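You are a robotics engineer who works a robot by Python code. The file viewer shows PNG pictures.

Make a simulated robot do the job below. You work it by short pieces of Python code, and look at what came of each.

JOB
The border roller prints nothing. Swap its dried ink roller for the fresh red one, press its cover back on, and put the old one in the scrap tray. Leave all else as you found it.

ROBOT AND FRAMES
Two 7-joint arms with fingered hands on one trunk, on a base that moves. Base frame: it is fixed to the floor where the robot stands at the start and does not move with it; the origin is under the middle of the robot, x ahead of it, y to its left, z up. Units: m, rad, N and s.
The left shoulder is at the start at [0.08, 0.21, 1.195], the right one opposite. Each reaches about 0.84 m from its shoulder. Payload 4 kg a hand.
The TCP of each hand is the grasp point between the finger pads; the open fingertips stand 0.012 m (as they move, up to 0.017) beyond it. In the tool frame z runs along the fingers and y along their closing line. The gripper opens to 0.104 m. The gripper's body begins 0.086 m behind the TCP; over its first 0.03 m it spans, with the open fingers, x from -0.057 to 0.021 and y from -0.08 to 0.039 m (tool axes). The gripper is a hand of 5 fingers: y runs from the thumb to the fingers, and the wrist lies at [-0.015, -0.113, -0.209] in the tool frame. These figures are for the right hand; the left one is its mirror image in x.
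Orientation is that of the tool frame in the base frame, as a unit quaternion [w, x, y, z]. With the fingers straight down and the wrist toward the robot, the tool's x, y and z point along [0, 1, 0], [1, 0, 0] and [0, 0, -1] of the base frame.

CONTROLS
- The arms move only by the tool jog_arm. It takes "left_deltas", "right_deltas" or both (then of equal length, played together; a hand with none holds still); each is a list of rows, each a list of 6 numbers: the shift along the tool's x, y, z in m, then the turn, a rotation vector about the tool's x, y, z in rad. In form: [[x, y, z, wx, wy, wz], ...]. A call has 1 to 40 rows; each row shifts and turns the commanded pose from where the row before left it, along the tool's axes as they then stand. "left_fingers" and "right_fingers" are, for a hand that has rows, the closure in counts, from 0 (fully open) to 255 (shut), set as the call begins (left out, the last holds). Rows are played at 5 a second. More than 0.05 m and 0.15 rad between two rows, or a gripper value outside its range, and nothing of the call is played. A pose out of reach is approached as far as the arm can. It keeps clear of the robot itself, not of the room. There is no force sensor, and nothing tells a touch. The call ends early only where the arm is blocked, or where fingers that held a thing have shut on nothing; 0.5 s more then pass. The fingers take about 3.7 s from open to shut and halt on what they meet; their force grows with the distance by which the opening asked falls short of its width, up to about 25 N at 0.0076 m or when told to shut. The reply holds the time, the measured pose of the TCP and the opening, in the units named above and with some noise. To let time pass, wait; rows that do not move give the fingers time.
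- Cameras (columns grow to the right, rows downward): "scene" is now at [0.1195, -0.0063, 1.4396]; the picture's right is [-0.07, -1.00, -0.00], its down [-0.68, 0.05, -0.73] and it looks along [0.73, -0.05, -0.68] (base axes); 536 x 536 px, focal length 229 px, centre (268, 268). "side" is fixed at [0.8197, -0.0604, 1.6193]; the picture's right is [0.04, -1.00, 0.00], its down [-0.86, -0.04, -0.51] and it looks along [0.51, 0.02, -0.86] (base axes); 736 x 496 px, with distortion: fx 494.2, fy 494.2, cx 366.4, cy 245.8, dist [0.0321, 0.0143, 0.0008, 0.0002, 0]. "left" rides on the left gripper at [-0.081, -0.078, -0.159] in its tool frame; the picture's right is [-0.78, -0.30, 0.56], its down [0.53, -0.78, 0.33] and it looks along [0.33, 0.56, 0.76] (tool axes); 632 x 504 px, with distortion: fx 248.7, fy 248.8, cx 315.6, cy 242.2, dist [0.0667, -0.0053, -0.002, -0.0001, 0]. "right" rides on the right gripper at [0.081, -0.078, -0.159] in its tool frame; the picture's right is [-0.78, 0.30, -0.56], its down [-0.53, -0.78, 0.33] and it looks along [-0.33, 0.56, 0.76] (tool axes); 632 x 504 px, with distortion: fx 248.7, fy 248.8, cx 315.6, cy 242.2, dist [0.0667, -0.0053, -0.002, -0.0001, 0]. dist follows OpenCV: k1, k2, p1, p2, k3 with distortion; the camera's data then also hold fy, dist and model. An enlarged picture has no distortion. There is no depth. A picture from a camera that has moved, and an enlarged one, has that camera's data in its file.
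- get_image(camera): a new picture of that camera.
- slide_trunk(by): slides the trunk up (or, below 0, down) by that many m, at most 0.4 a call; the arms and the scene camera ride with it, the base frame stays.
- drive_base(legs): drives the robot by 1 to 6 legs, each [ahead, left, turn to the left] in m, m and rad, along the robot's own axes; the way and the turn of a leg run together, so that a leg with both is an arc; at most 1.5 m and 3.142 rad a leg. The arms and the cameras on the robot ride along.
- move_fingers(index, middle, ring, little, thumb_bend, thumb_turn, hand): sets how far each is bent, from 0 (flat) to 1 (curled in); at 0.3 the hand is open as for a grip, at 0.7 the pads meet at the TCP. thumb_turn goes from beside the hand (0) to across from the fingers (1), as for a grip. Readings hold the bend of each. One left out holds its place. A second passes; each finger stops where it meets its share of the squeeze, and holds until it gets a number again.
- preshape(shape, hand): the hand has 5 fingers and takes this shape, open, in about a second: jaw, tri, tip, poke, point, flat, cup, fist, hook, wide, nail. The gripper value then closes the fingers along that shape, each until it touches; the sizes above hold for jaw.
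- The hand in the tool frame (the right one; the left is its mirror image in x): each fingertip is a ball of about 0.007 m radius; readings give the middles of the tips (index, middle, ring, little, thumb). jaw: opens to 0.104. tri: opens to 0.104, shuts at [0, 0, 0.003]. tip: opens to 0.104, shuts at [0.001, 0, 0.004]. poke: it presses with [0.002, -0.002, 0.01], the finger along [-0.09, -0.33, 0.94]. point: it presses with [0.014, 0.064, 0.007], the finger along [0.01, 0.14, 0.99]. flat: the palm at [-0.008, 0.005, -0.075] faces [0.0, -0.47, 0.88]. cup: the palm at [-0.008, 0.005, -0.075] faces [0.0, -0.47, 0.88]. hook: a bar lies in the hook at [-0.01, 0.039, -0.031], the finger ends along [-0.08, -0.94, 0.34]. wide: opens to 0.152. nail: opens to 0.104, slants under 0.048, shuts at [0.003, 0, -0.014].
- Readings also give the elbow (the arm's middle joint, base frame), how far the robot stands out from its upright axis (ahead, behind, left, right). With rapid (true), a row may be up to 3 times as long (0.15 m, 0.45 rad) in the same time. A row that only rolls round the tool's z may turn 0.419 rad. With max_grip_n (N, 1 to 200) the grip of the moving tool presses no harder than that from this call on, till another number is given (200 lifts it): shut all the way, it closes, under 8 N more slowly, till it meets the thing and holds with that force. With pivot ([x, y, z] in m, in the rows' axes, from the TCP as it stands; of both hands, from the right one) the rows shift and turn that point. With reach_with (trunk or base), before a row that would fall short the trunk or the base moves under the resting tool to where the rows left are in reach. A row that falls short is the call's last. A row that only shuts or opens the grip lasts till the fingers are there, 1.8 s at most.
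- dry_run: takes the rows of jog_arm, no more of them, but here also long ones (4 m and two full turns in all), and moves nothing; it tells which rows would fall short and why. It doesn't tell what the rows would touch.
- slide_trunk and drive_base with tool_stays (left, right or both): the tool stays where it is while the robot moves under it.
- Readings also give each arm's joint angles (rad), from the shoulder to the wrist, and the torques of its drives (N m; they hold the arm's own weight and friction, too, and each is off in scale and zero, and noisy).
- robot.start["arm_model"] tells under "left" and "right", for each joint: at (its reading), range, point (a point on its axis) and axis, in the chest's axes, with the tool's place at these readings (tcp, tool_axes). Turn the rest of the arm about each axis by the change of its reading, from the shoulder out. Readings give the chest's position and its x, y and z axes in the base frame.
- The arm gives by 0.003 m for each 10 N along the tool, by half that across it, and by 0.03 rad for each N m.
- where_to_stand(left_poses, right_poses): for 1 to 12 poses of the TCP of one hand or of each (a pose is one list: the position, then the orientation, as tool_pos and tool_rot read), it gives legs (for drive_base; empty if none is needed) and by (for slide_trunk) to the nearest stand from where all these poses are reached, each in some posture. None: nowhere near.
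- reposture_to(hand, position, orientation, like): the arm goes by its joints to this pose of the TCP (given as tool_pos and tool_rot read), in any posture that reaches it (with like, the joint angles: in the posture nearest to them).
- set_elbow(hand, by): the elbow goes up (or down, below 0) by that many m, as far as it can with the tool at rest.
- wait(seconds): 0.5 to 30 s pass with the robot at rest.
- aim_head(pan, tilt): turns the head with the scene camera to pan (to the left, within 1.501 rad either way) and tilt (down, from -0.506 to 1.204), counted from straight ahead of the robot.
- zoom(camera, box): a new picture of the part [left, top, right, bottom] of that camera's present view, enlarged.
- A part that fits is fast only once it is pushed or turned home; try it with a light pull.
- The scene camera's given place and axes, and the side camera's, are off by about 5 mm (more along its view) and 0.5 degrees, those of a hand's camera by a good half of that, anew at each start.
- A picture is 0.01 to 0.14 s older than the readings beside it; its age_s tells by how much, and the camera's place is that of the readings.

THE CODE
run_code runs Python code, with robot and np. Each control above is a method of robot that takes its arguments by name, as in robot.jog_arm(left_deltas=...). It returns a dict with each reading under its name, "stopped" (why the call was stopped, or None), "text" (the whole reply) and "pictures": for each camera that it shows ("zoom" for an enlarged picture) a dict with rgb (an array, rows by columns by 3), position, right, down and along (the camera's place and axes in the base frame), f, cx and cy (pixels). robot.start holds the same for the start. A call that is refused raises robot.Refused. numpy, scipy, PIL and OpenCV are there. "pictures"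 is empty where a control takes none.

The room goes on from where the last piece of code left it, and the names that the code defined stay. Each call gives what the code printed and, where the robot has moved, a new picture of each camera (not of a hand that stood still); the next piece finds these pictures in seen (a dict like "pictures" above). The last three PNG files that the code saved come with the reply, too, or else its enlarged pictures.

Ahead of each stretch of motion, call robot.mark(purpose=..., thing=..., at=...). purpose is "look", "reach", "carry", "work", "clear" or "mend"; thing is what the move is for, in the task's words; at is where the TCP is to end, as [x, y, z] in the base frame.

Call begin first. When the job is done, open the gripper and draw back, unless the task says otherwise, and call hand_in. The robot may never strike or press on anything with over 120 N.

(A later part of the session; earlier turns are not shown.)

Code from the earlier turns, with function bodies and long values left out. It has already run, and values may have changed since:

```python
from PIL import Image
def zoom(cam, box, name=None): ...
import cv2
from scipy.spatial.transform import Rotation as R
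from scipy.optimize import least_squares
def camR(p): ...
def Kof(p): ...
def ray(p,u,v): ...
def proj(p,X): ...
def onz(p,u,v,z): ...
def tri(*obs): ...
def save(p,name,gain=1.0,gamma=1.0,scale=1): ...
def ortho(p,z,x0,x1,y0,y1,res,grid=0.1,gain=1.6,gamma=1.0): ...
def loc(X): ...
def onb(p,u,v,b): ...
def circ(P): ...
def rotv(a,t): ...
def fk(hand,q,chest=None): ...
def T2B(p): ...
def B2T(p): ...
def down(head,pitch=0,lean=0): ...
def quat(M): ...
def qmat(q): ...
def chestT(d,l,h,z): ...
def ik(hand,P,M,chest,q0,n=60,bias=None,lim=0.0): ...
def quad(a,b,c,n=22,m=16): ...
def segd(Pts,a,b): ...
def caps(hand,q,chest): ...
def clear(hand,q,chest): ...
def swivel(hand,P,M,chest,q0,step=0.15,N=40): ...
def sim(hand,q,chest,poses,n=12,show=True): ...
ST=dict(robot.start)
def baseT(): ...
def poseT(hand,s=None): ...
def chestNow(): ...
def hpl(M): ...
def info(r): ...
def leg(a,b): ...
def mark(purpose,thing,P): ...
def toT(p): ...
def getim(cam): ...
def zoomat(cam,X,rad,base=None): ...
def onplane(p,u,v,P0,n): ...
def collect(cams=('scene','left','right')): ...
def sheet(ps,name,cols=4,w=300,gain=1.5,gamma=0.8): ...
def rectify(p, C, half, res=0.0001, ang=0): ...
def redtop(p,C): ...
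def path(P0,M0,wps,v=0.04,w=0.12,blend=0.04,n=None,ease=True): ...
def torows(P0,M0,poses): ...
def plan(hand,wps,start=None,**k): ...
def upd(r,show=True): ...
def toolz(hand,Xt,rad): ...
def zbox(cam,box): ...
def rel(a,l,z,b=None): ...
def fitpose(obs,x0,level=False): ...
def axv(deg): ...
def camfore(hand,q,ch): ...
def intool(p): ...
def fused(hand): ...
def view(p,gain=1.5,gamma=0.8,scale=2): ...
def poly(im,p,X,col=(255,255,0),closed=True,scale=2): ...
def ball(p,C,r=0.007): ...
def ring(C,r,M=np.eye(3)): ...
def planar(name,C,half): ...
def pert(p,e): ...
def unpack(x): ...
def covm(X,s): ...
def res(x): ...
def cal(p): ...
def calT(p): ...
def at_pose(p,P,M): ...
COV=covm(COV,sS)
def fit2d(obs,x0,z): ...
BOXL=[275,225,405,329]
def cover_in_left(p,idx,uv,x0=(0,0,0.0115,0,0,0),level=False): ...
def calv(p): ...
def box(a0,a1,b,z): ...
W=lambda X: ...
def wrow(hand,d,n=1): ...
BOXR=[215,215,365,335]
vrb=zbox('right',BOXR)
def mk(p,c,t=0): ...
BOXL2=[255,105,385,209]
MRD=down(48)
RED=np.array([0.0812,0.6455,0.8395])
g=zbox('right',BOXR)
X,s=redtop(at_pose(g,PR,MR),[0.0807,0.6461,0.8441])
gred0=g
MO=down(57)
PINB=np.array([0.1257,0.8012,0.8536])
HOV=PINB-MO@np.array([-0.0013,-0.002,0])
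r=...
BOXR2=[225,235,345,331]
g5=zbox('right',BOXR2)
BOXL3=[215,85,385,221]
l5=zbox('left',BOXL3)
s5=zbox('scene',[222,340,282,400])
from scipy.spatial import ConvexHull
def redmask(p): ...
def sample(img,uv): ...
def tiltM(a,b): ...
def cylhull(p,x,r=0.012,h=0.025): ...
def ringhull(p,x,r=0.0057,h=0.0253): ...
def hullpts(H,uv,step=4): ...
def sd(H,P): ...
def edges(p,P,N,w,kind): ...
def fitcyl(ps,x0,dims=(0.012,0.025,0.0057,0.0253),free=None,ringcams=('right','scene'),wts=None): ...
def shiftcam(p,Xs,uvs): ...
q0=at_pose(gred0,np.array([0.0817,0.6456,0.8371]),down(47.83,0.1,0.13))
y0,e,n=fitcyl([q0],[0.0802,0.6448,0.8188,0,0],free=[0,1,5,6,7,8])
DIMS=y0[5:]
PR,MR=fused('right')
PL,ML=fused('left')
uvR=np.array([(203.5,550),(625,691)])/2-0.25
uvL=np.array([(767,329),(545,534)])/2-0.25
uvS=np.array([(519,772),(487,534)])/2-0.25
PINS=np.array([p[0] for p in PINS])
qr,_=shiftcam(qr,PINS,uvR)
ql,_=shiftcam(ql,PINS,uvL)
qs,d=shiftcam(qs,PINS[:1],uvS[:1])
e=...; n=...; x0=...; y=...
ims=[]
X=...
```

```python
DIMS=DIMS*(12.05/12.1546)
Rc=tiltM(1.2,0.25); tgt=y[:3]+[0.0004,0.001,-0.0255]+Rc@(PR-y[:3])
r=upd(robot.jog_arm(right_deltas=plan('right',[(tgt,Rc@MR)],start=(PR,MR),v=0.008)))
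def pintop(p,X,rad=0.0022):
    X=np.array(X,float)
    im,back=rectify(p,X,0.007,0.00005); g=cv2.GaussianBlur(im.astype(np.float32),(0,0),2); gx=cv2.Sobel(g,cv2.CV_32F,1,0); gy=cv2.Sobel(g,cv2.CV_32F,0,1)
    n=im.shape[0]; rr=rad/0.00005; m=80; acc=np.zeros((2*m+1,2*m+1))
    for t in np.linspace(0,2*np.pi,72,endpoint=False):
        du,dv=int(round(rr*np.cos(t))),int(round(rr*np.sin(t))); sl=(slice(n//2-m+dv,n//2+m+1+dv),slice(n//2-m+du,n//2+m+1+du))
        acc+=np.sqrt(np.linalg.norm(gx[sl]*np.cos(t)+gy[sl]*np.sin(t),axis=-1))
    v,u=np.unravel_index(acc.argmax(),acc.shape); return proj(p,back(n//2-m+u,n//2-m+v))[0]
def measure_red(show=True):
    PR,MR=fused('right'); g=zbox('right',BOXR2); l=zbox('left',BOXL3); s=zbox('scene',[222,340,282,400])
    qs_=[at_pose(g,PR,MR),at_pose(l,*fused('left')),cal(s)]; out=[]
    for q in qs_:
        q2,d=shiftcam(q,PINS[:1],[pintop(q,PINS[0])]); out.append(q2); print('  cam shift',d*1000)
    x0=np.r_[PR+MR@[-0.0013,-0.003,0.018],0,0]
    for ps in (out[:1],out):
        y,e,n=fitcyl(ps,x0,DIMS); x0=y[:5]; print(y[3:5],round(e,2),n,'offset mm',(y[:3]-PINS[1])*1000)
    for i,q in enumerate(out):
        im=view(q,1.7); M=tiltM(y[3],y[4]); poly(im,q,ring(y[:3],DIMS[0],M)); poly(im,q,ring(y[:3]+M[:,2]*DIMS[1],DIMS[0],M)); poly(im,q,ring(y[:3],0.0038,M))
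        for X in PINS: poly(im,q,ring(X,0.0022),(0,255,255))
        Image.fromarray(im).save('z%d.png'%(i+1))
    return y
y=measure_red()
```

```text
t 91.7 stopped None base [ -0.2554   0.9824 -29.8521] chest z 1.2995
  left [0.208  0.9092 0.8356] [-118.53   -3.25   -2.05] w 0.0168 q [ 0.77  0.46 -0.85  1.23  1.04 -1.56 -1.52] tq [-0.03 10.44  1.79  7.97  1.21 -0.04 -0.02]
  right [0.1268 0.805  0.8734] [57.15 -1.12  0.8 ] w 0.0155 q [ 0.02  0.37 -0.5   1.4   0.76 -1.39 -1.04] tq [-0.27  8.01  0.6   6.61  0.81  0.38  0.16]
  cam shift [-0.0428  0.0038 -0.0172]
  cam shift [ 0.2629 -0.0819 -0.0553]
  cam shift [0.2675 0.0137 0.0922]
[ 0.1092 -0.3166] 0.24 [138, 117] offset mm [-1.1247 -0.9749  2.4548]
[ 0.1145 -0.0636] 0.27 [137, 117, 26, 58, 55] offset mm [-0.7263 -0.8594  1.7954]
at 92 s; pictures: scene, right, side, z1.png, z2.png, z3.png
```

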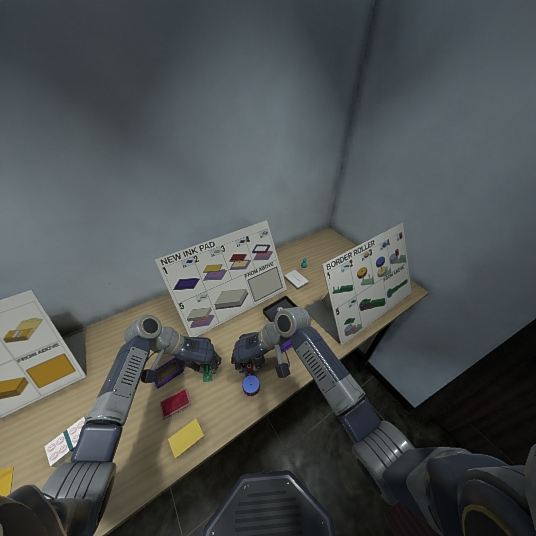

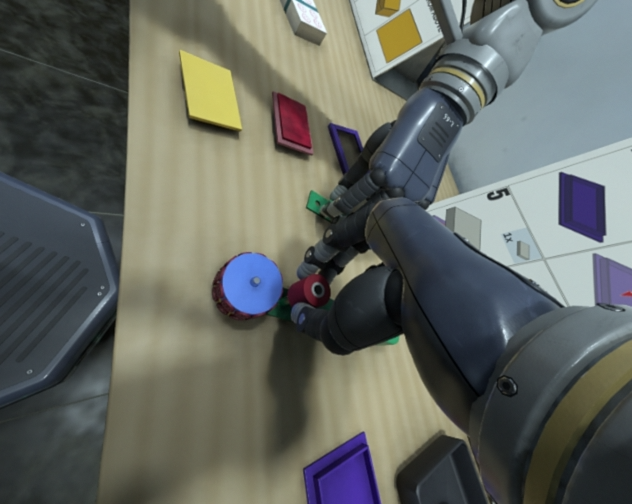

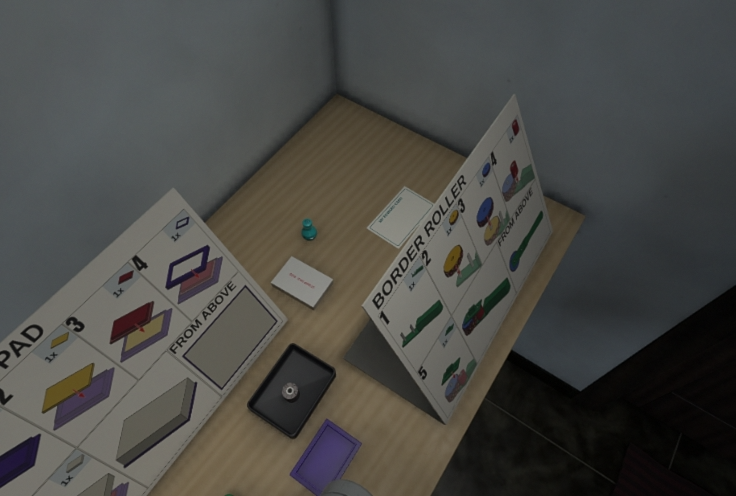

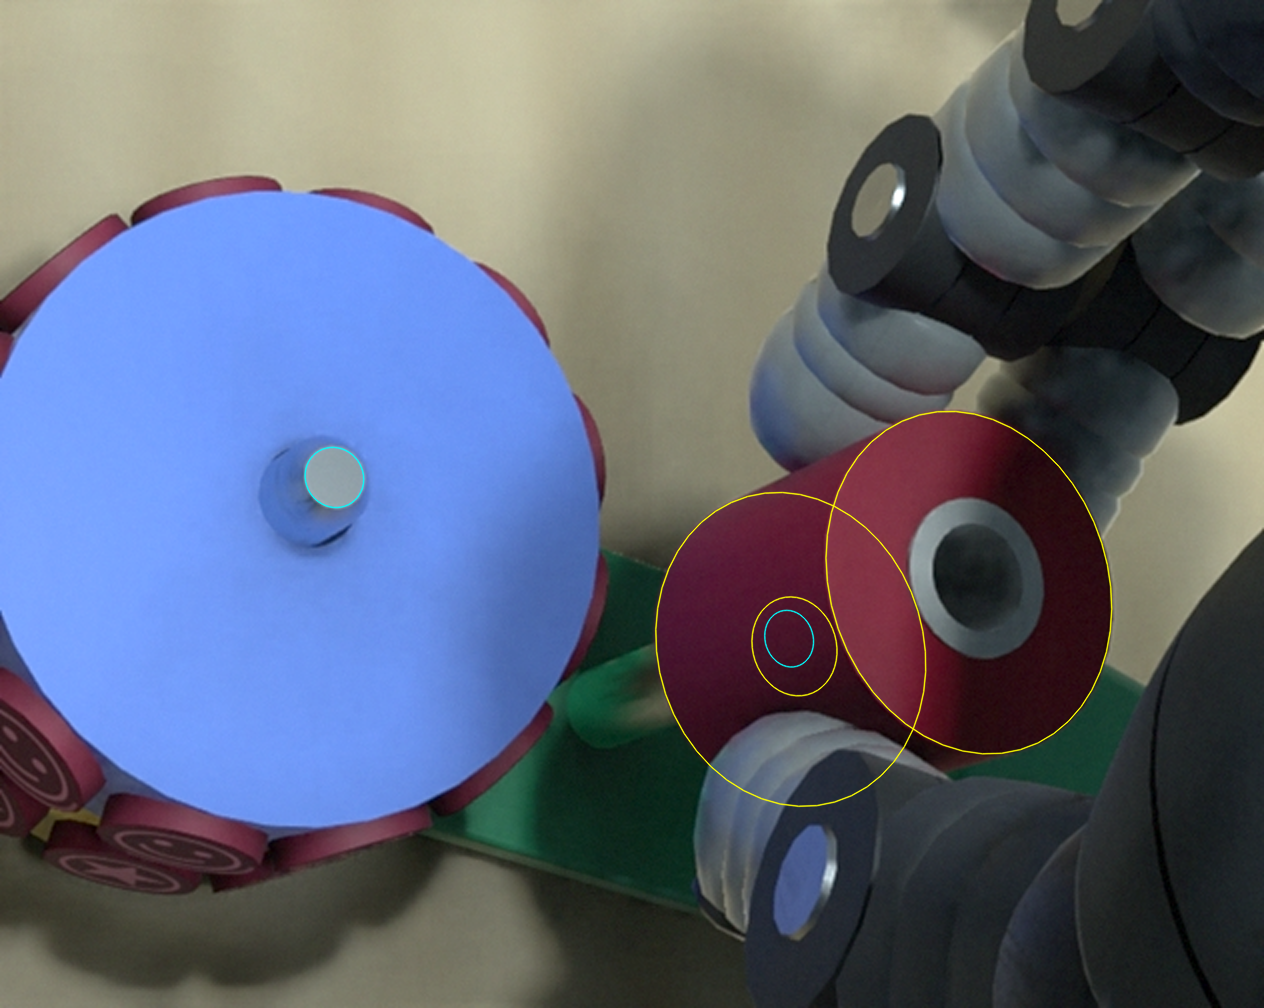

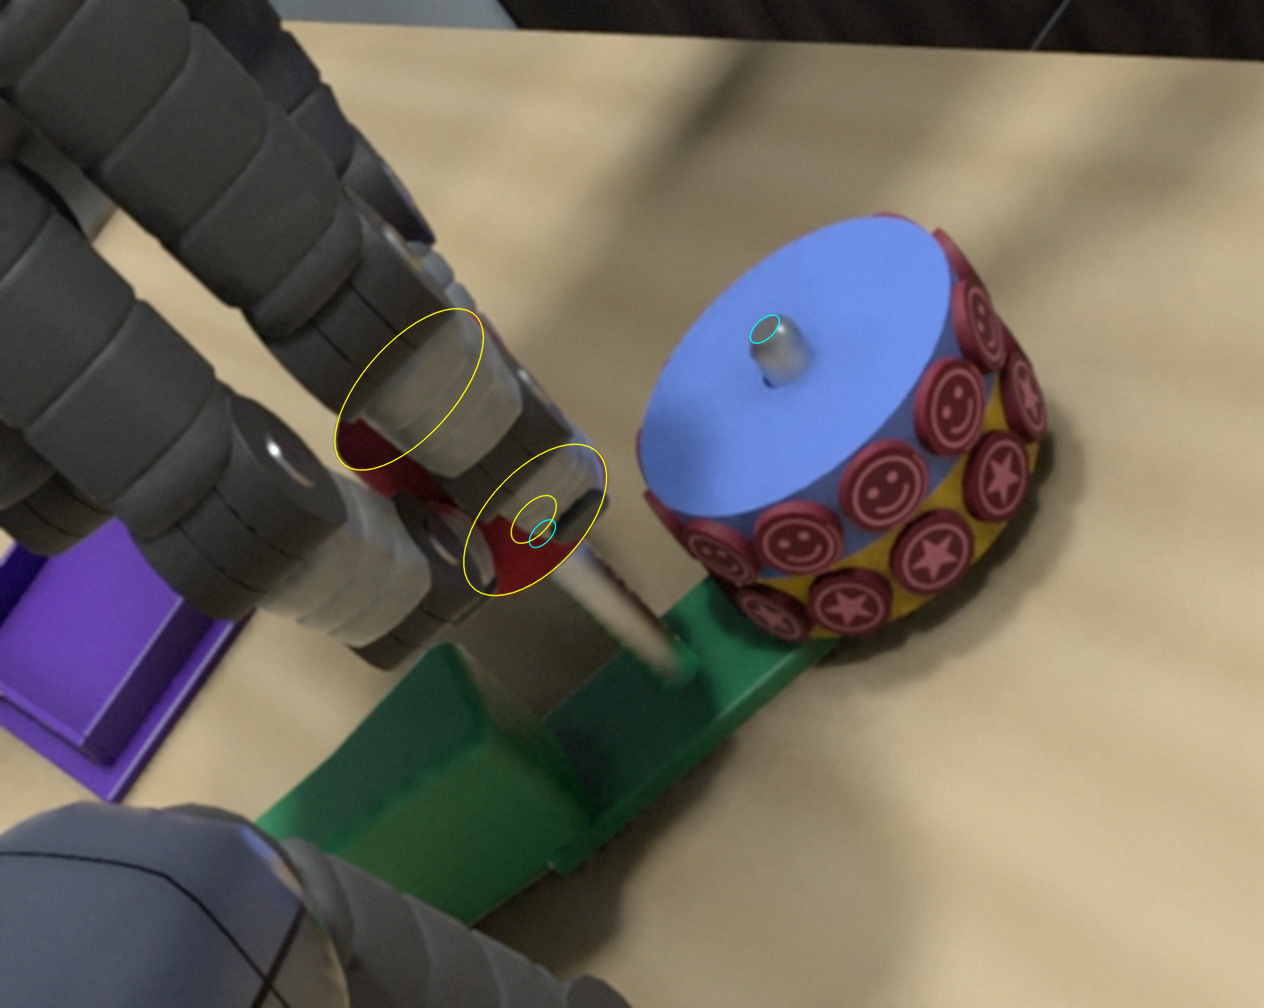

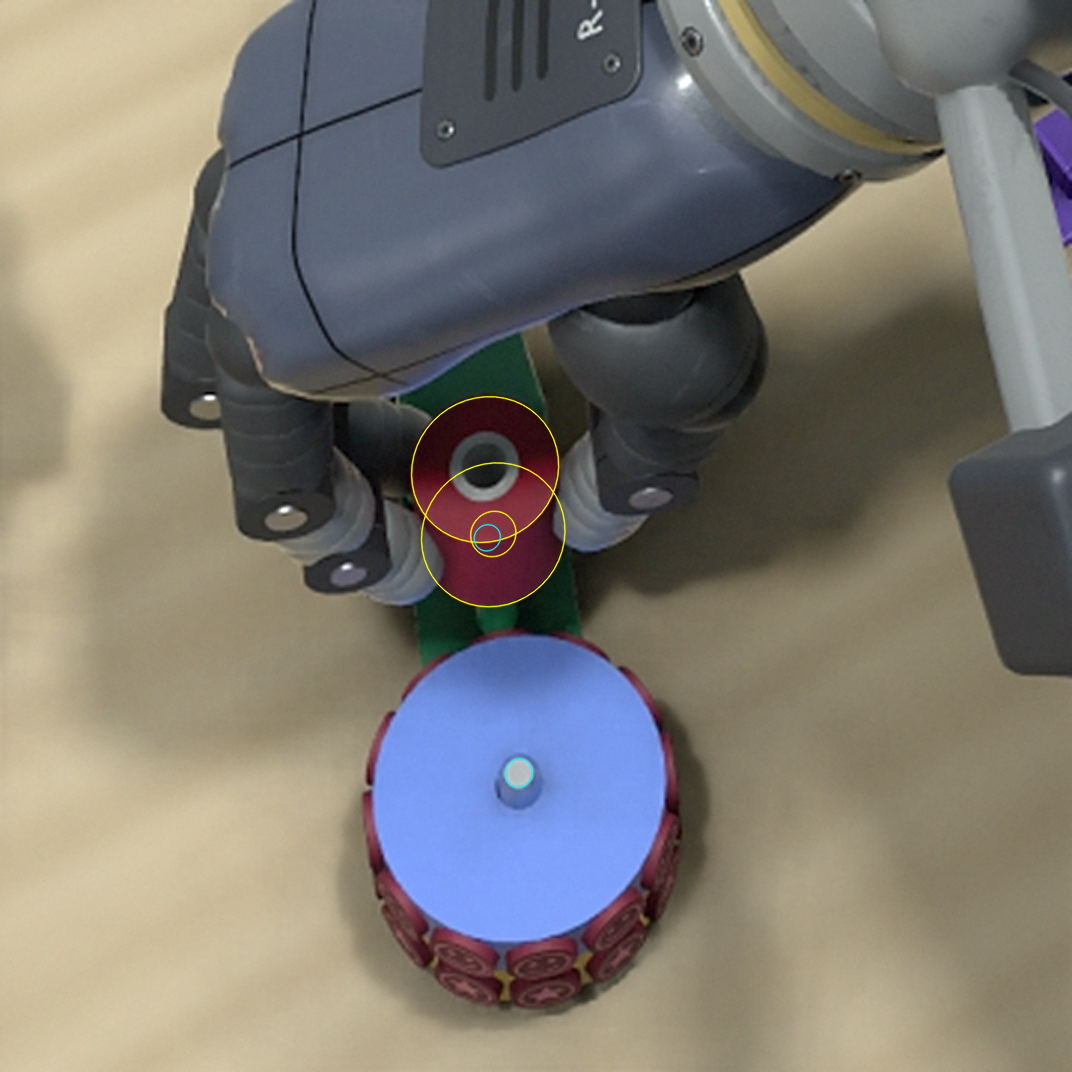

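```python
r=upd(robot.jog_arm(right_deltas=wrow('right',[0.0009,0.0009,-0.0003])+wrow('right',[0,0,-0.0117],5)))
y=measure_red()
```

```text
t 93.1 stopped None base [ -0.2554   0.9824 -29.8521] chest z 1.2995
  left [0.208  0.9092 0.8355] [-118.53   -3.25   -2.05] w 0.0168 q [ 0.77  0.46 -0.85  1.23  1.04 -1.55 -1.52] tq [ 0.04 10.97  1.78  7.99  1.18  0.06  0.  ]
  right [0.126  0.8052 0.862 ] [57.15 -1.12  0.8 ] w 0.0155 q [ 0.02  0.36 -0.5   1.37  0.76 -1.36 -1.07] tq [0.56 8.35 1.29 6.26 0.75 0.28 0.12]
  cam shift [0.6211 0.5087 0.397 ]
  cam shift [ 0.427  -0.0708 -0.1826]
  cam shift [0.645  0.4733 0.1563]
[ 0.1034 -0.6652] 0.24 [129, 118] offset mm [-1.3473 -0.2102 -8.3008]
[ 0.4395 -0.7815] 0.26 [127, 117, 29, 55, 54] offset mm [-0.4844  0.1166 -9.3933]
at 93 s; pictures: scene, right, side, z1.png, z2.png, z3.png
```

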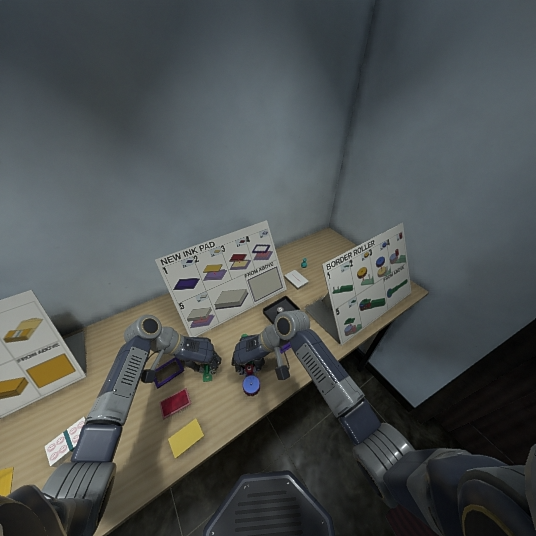

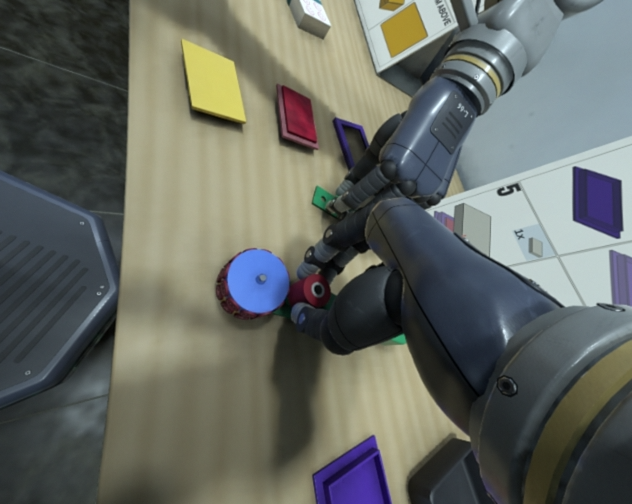

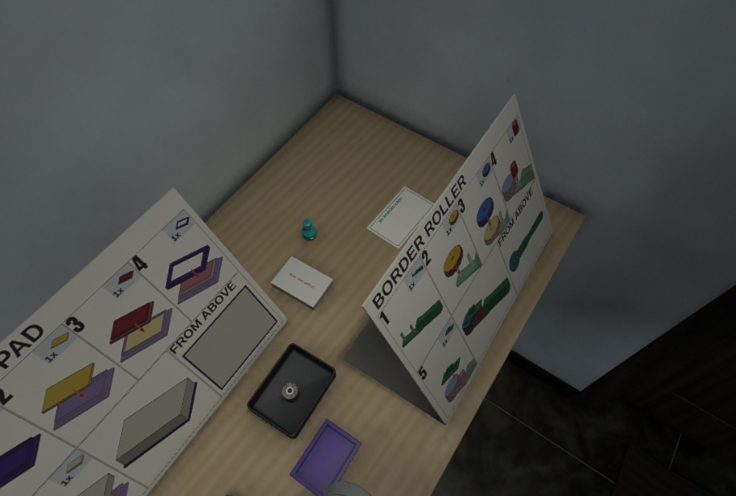

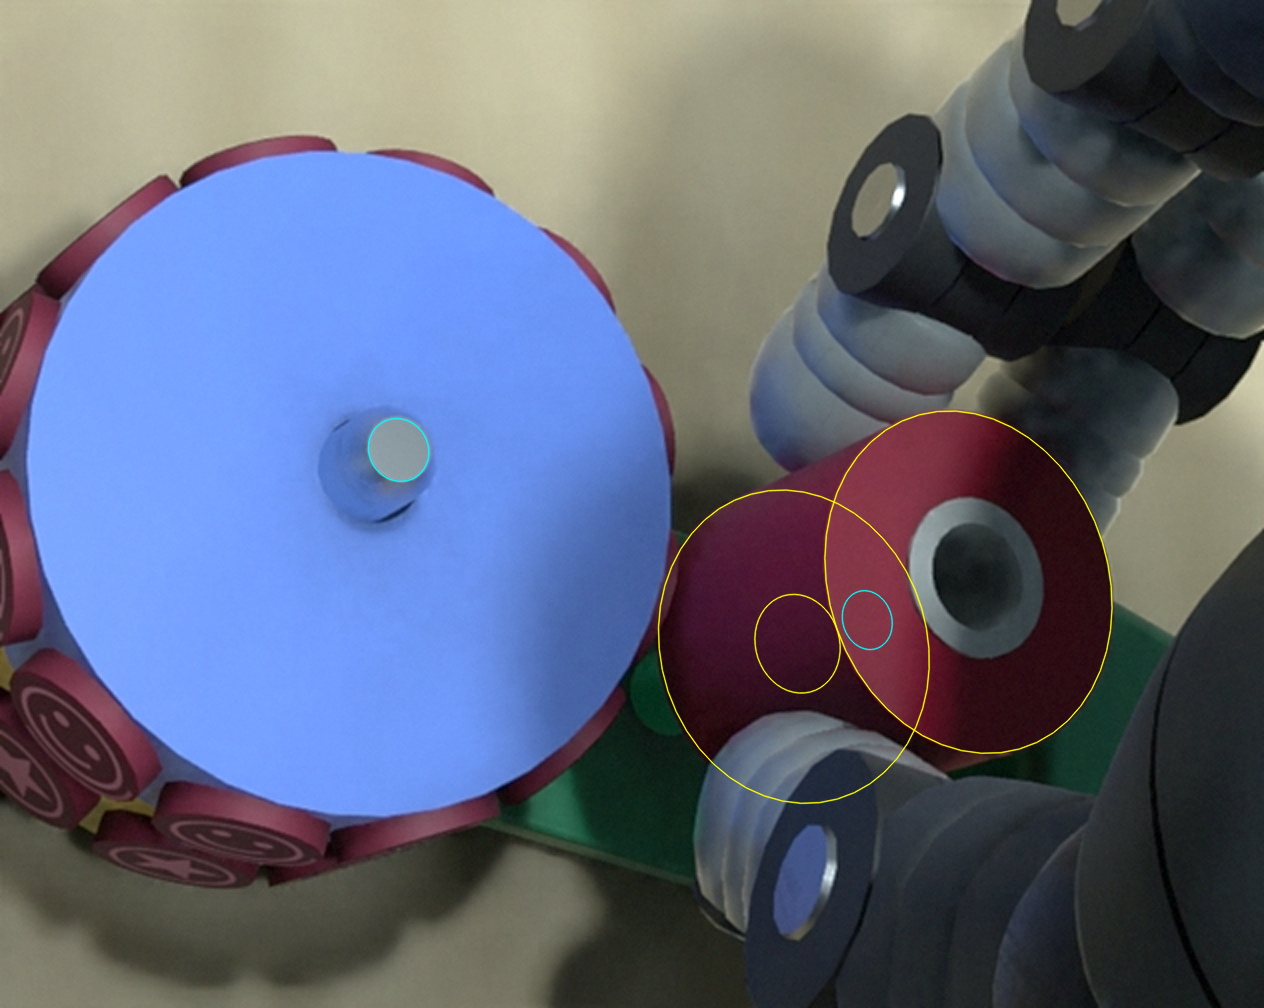

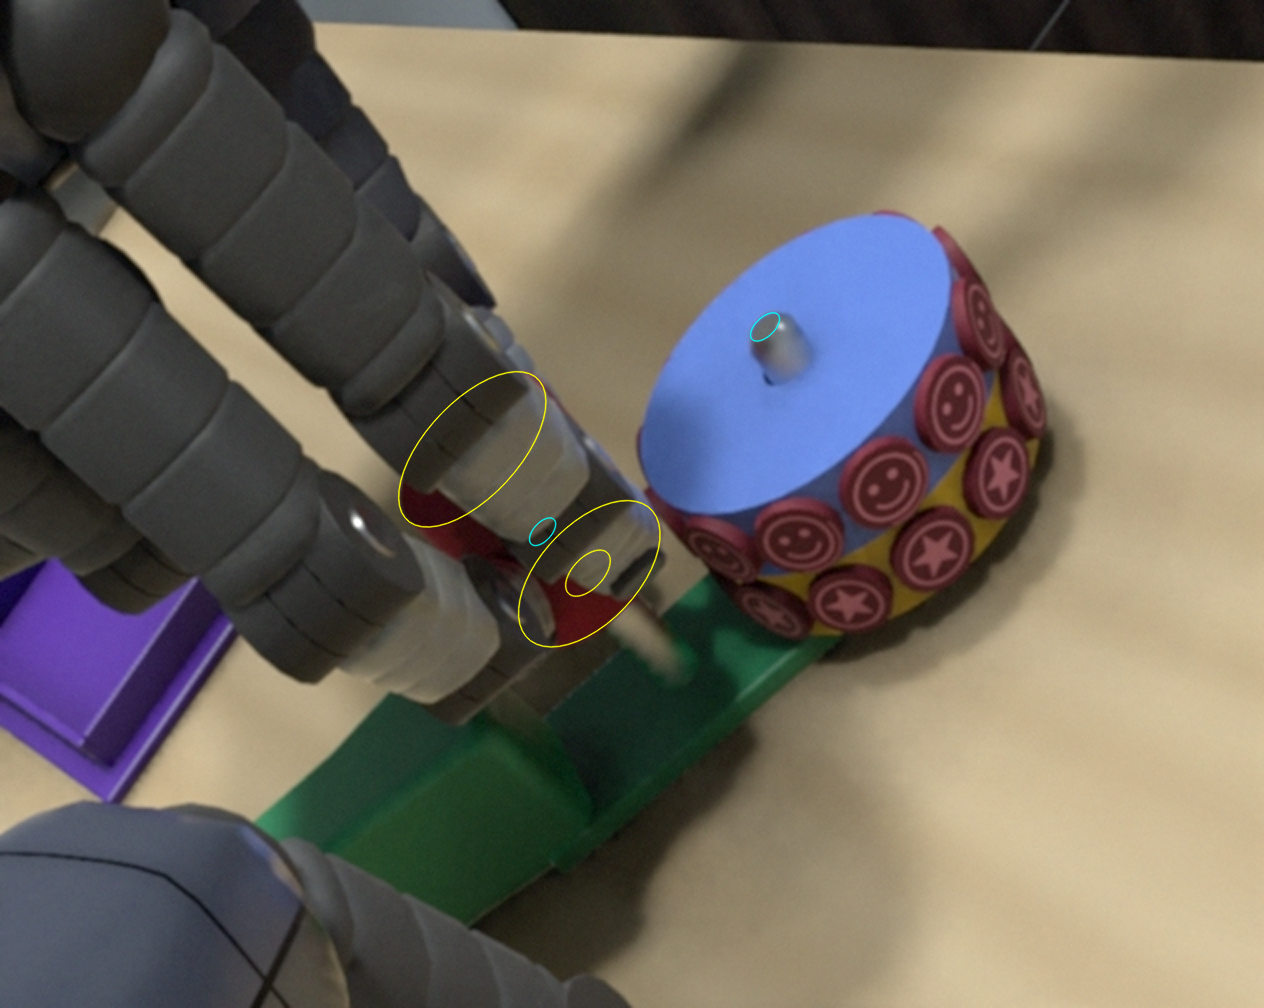

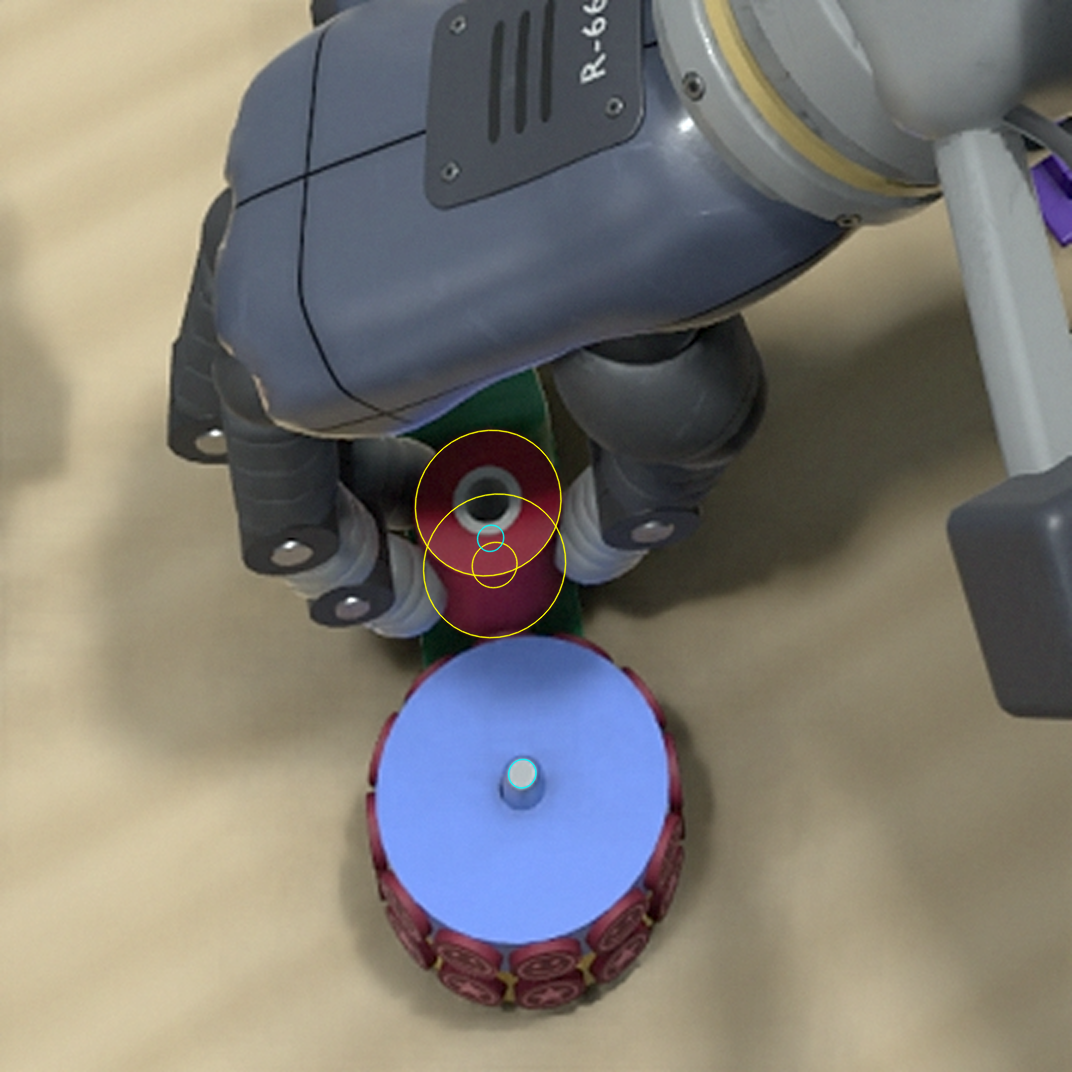

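```python
r=upd(robot.jog_arm(right_deltas=wrow('right',[0.0008,0.0003,-0.0175],5)+wrow('right',[0.0002,0,-0.005],3)))
g6=zbox('right',BOXR)
mark('clear','fresh red ink roller',poseT('right')[0])
r=upd(robot.jog_arm(right_deltas=[[0]*6],right_fingers=140))
g7=zbox('right',BOXR); save(np.hstack([g6['rgb'],vrb['rgb']]),'z1.png',1.7,0.8); save(g7,'z2.png',1.7,0.8,2)
vl3=zbox('left',BOXL); save(vl3,'z3.png',1.8,0.8,2)
```

```text
t 95.0 stopped None base [ -0.2554   0.9824 -29.8521] chest z 1.2995
  left [0.208  0.9092 0.8356] [-118.53   -3.25   -2.05] w 0.0168 q [ 0.77  0.46 -0.85  1.23  1.04 -1.55 -1.52] tq [ 0.16 10.83  1.97  7.86  1.22  0.   -0.04]
  right [0.128  0.8047 0.8411] [57.15 -1.1   0.69] w 0.0155 q [ 0.01  0.36 -0.5   1.31  0.76 -1.31 -1.11] tq [0.39 7.13 1.02 6.18 0.63 0.11 0.14]
t 96.7 stopped None base [ -0.2554   0.9824 -29.8521] chest z 1.2995
  left [0.208  0.9092 0.8355] [-118.53   -3.25   -2.05] w 0.0168 q [ 0.77  0.46 -0.85  1.23  1.04 -1.56 -1.52] tq [-0.27 10.93  2.1   7.75  1.17 -0.01  0.01]
  right [0.1284 0.805  0.8399] [57.04 -1.01  0.83] w 0.0472 q [ 0.01  0.36 -0.5   1.31  0.76 -1.31 -1.11] tq [0.22 8.27 1.07 6.72 0.79 0.25 0.14]
at 97 s; pictures: scene, right, side, z1.png, z2.png, z3.png
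```

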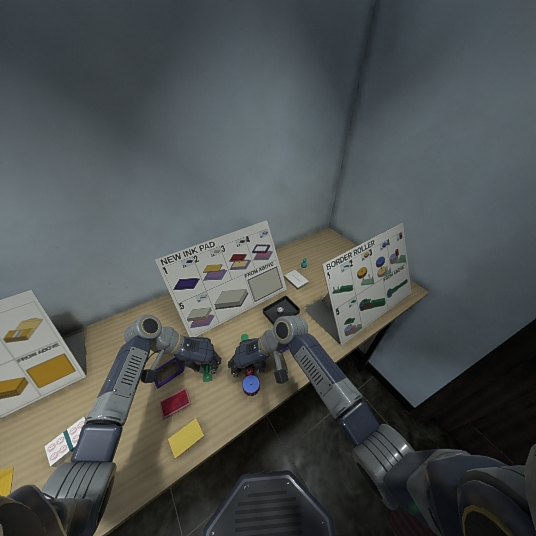

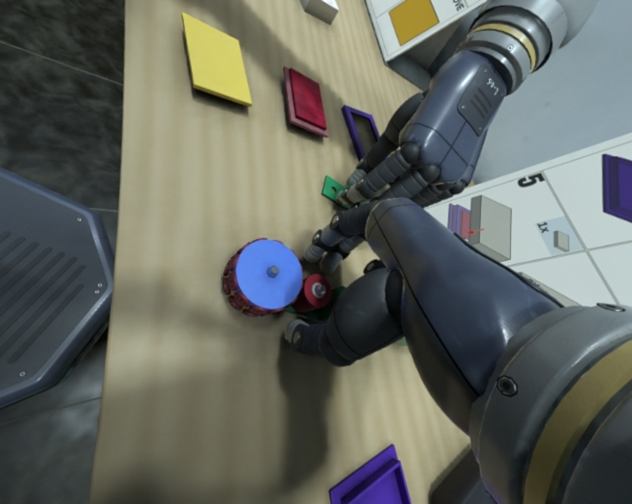

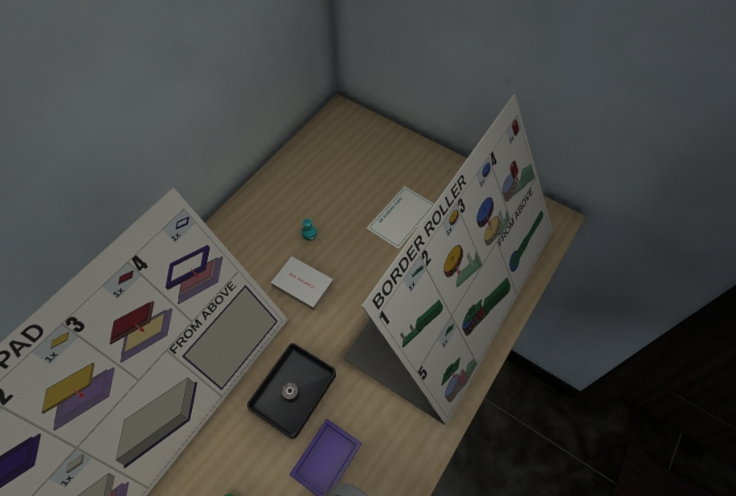

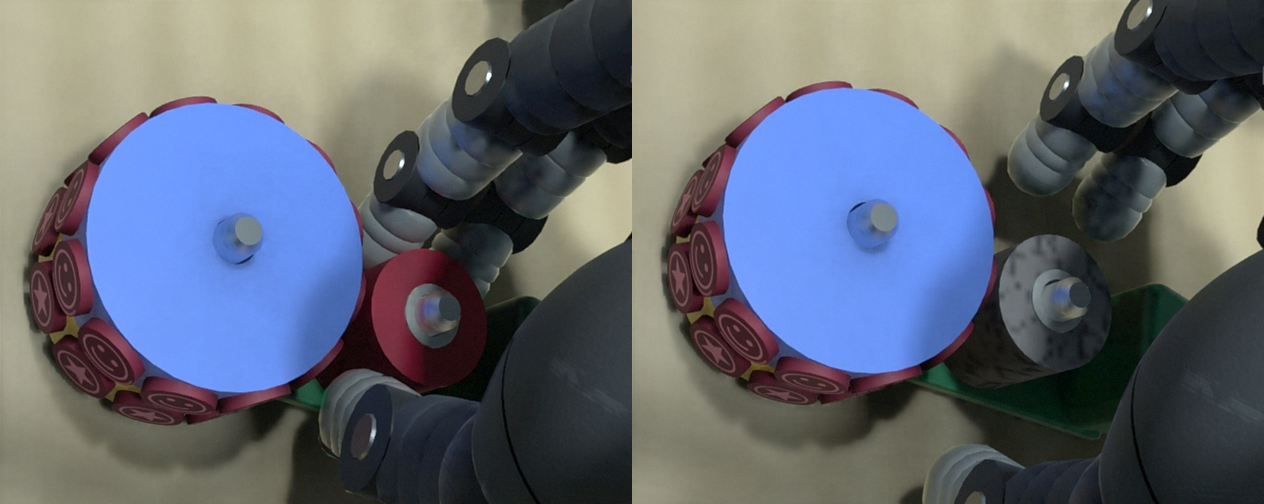

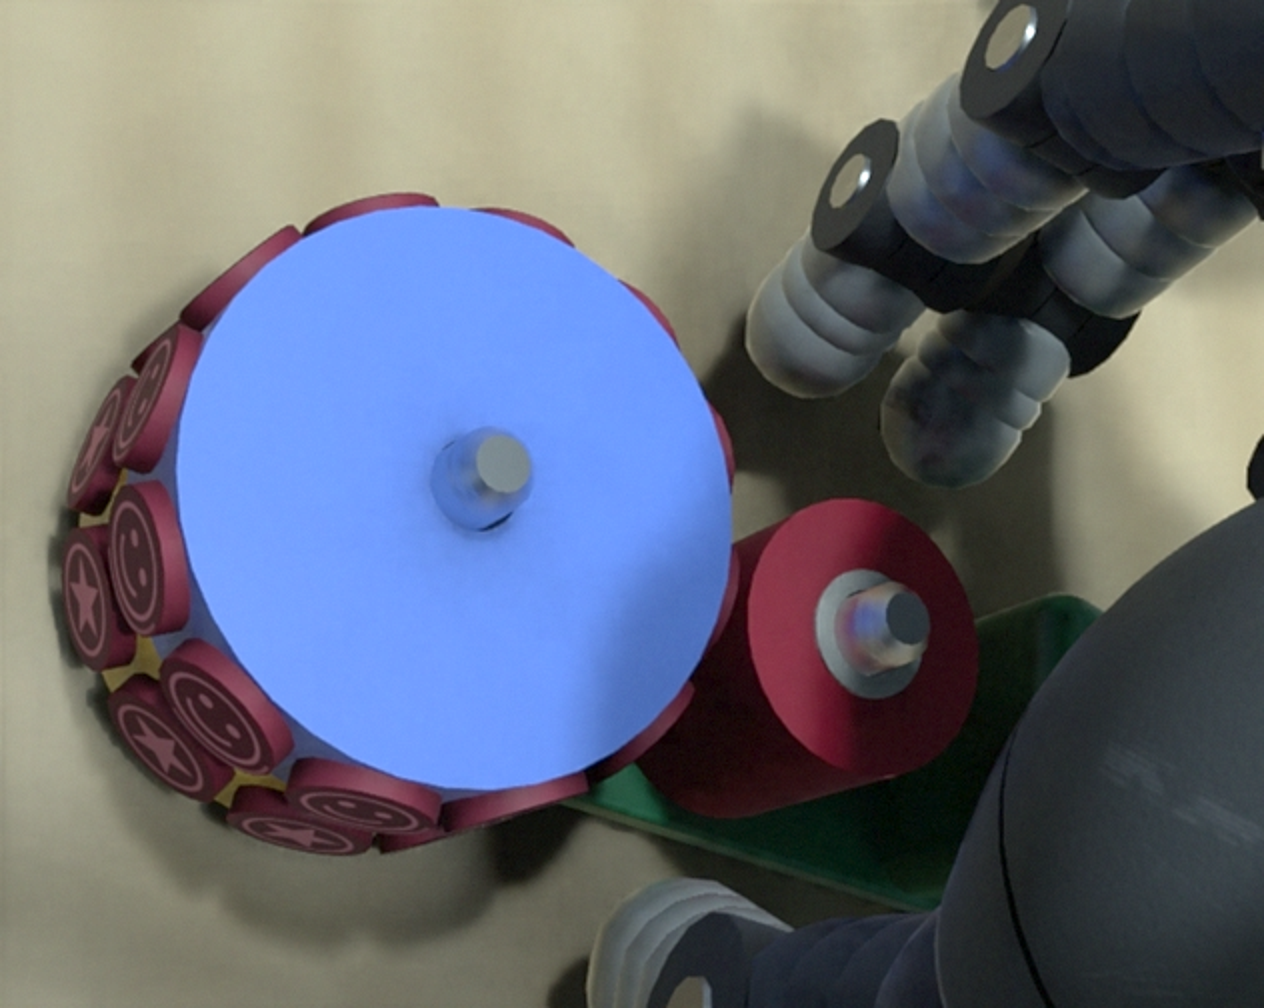

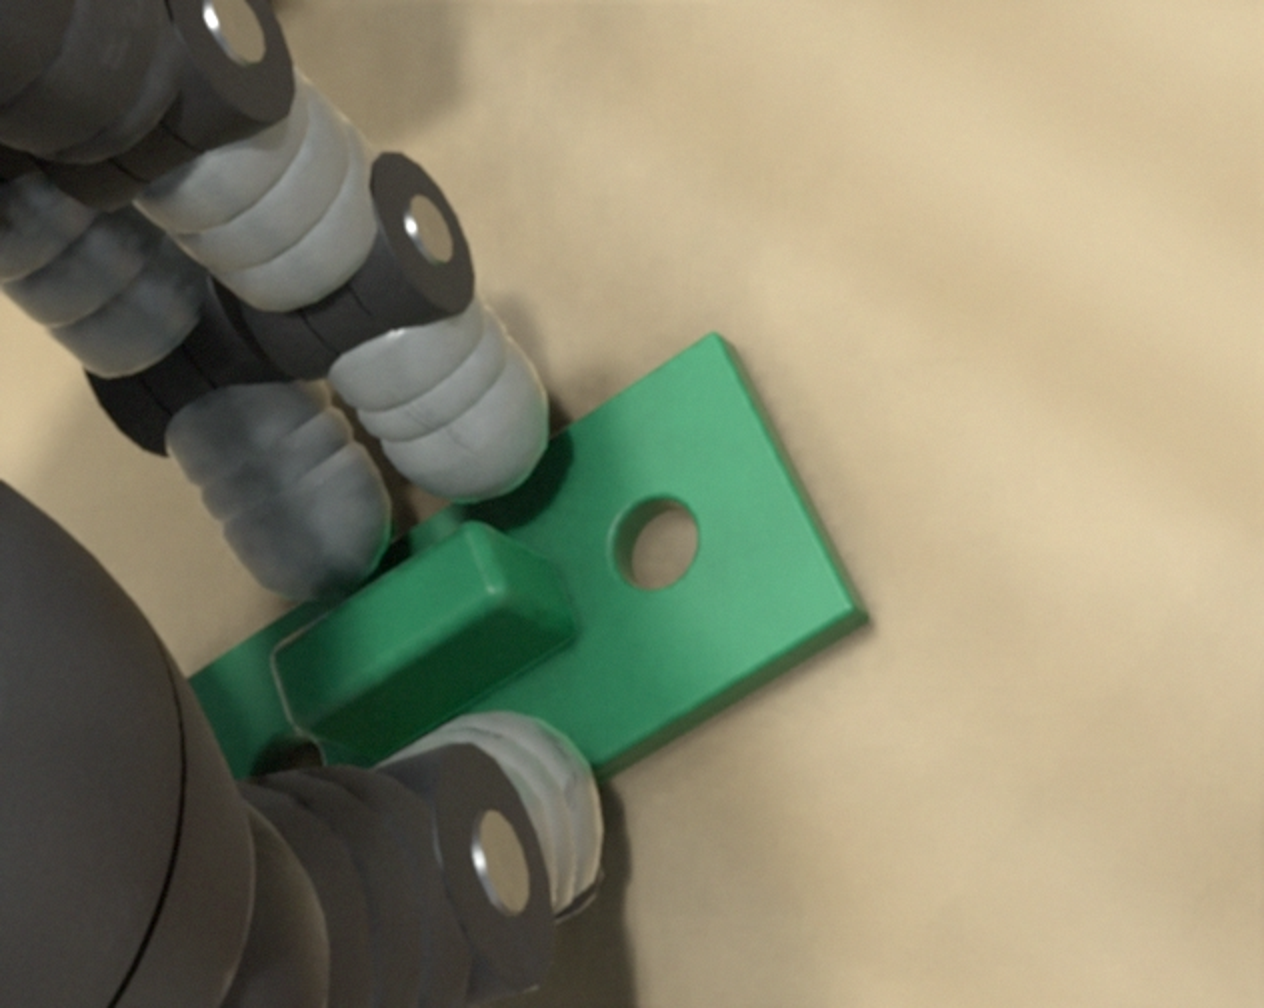

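```python
CV=COV+[0.0195,0,0]   # cover frame: origin at the middle of its top face
PLATE=np.vstack([CV[:4],CV[:4]-[0,0,0.004]])
def covR(x): return R.from_euler('ZYX',x[3:6],degrees=True).as_matrix()
def platehull(p,x): uv=proj(p,PLATE@covR(x).T+x[:3]); return ConvexHull(uv),uv
def edges_any(p,P,N,w):
    s=np.arange(-w,w+0.01,0.25); uv=P[:,None]+s[None,:,None]*N[:,None]; g=cv2.GaussianBlur(p['rgb'].astype(np.float32),(0,0),0.7)
    v=sample(g[...,1]-np.maximum(g[...,0],g[...,2]*0.9),uv); dv=v[:,:-8]-v[:,8:]; k=dv.argmax(1); ok=(dv.max(1)>3)&(k>0)&(k<dv.shape[1]-1)&(v[:,-1]<0.5*v[:,0])
    return (P+s[k+4][:,None]*N)[ok]
def fitcover(ps,x0,free=range(6),ws=(12,6,4,3)):
    y=np.array(x0,float); free=list(free); sc=np.array([1e-3]*3+[1]*3)
    for w in ws:
        data=[(p,edges_any(p,*hullpts(*platehull(p,y),3),w)) for p in ps]
        def f(z):
            yy=y.copy(); yy[free]=z; return np.concatenate([sd(platehull(p,yy)[0],P) for p,P in data if len(P)]+[(yy-np.array(x0))/sc*0.02])
        s=least_squares(f,y[free],x_scale=sc[free],loss='cauchy',f_scale=w/6.); y[free]=s.x
    return y,round(float(np.median(np.abs(s.fun))),2),[len(d[1]) for d in data]
def drawcover(q,x,name=None,gain=1.8,scale=2):
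    im=view(q,gain,scale=scale); W=lambda X:X@covR(x).T+x[:3]
    for X in (CV[:4],box(-0.011,0.011,0.004,0.012),ring(CV[4],0.0038),ring(CV[5],0.0038)): poly(im,q,W(X),scale=scale)
    if name: Image.fromarray(im).save(name)
    return im
PL,ML=fused('left'); PR,MR=fused('right'); ql=at_pose(vl3,PL,ML)
x,e=fitpose([(ql,np.vstack([CV[[0,1,4]],CV[0]-[0,0,0.004]]),np.array([(853,607),(716,329),(654,541),(869,620)])/2-0.25)],[0.21,0.907,0.8228,-26],level=True); print(x,e)
qr=at_pose(zoomat('right',x[:3],0.04),PR,MR); qs=cal(zoomat('scene',x[:3],0.04))
x1,e,n=fitcover([ql],np.r_[x,0,0],range(4)); print(x1,e,n)
x2,e,n=fitcover([ql,qr],np.r_[x,0,0],range(4)); print(x2,e,n)
print('TCP in cover frame',covR(x2).T@(PL-x2[:3])*1000,hpl(ML),ST['left_fingertips'])
Image.fromarray(np.hstack([drawcover(ql,x2,scale=1),drawcover(qr,x2,scale=1)])).save('z1.png')
q=at_pose(g7,PR,MR); pa=onz(q,503/2,464/2,0.8540); pb=onz(q,906/2,619/2,0.8540); print(pa,pb,np.degrees(np.arctan2(*(pb-pa)[1::-1])))
```

```text
[  0.2097   0.9044   0.82   -26.1584] 0.6356497953911822
[  0.21     0.8998   0.8132 -25.5823   0.       0.    ] 0.2 [167]
[  0.2104   0.9057   0.8221 -25.5113   0.       0.    ] 0.3 [166, 71]
TCP in cover frame [-3.9533  2.1168 14.4479] [-118.4868   -3.1915   -2.0932] [[-0.0081, 0.0156, 0.0039], [0.0092, 0.0156, 0.0036], [0.0245, -0.0072, -0.0553], [0.0357, -0.0089, -0.0614], [0.0006, -0.0159, 0.0037]]
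[0.0919 0.8168 0.854 ] [0.1274 0.8017 0.854 ] -22.94461760692629
at 97 s; pictures: z1.png
```

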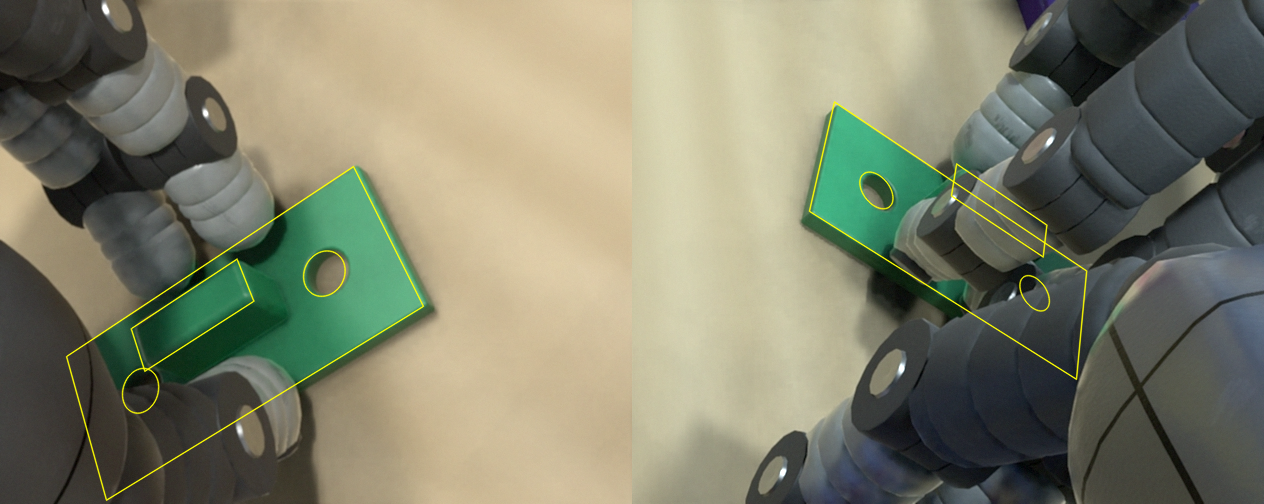

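```python
ch_=0.00035; a1,b1=abs(CV[0,0]),abs(CV[0,1])
PLATE=np.vstack([box(-a1+ch_,a1-ch_,b1-ch_,0),box(-a1,a1,b1,-ch_),box(-a1,a1,b1,-0.004+ch_),box(-a1+ch_,a1-ch_,b1-ch_,-0.004)])
x2,e,n=fitcover([ql,qr],x2,range(4)); print(x2,e,n)
MC=down(x2[3]-90,-5,0); GC=x2[:3]+covR(x2)@np.array([-0.0003,0.0005,0.0138])
rl=torows(PL,ML,[(PL+[0,0,0.0015],ML),((PL+GC)/2+[0,0,0.002],R.from_matrix([ML,MC]).mean().as_matrix()),(GC+[0,0,0.002],MC),(GC+[0,0,0.002],MC),(GC+[0,0,0.001],MC),(GC,MC)])
YB=-23.0; AX=axv(YB); PINS=np.array([pa,pb])
HOLD=pb+AX*0.060; HOLD[2]=0.841; MH=down(YB+90,2,15)
rr=plan('right',[(PR+AX*0.02+[0,0,0.004],down(YB+85,1,5)),(HOLD,MH)],start=(PR,MR),v=0.016,w=0.08)
rl+=[[0]*6]*(len(rr)-len(rl))
mark('reach','cover',GC)
r=upd(robot.jog_arm(left_deltas=rl,right_deltas=rr,left_fingers=222,right_fingers=140)); print(r['left_fingertips'])
PL,ML=fused('left'); PR,MR=fused('right'); ql=at_pose(zbox('left',BOXL),PL,ML); qr=at_pose(zoomat('right',x2[:3],0.04),PR,MR)
x3,e,n=fitcover([ql,qr],x2,range(4)); print(x3,e,n); off=covR(x3).T@(PL-x3[:3])*1000; print('TCP in cover frame',off,hpl(ML))
Image.fromarray(np.hstack([drawcover(ql,x3,scale=1),drawcover(qr,x3,scale=1)])).save('z1.png')
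pr=zoomat('right',PINS.mean(0)-[0,0,0.005],0.035); pl=zbox('left',BOXL2); save(np.hstack([pr['rgb'],pl['rgb']]),'z2.png',1.6,0.8)
```

```text
[  0.2103   0.9057   0.8223 -25.6192   0.       0.    ] 0.24 [168, 104]
t 98.5 stopped None base [ -0.2554   0.9824 -29.8521] chest z 1.3001
  left [0.2099 0.9067 0.8369] [-115.95   -4.9     0.  ] w 0.0145 q [ 0.79  0.43 -0.83  1.26  1.04 -1.52 -1.54] tq [-0.1   9.9   2.01  8.32  1.19  0.07  0.01]
  right [0.1816 0.7778 0.8405] [66.78  2.03 15.6 ] w 0.0472 q [-0.18  0.86 -0.45  0.54  1.01 -1.44 -1.31] tq [ 0.41 12.61  1.45  6.62  0.85 -0.19  0.18]
[[-0.0076, 0.0143, 0.0041], [0.0091, 0.0135, 0.0035], [0.0247, -0.0071, -0.0558], [0.0357, -0.0089, -0.0614], [0.0002, -0.0151, 0.0019]]
[  0.2099   0.9056   0.8232 -25.845    0.       0.    ] 0.48 [189, 185]
TCP in cover frame [-0.0398  0.7434 13.8566] [-115.9853   -4.8636   -0.039 ]
at 99 s; pictures: scene, right, left, side, z1.png, z2.png
```

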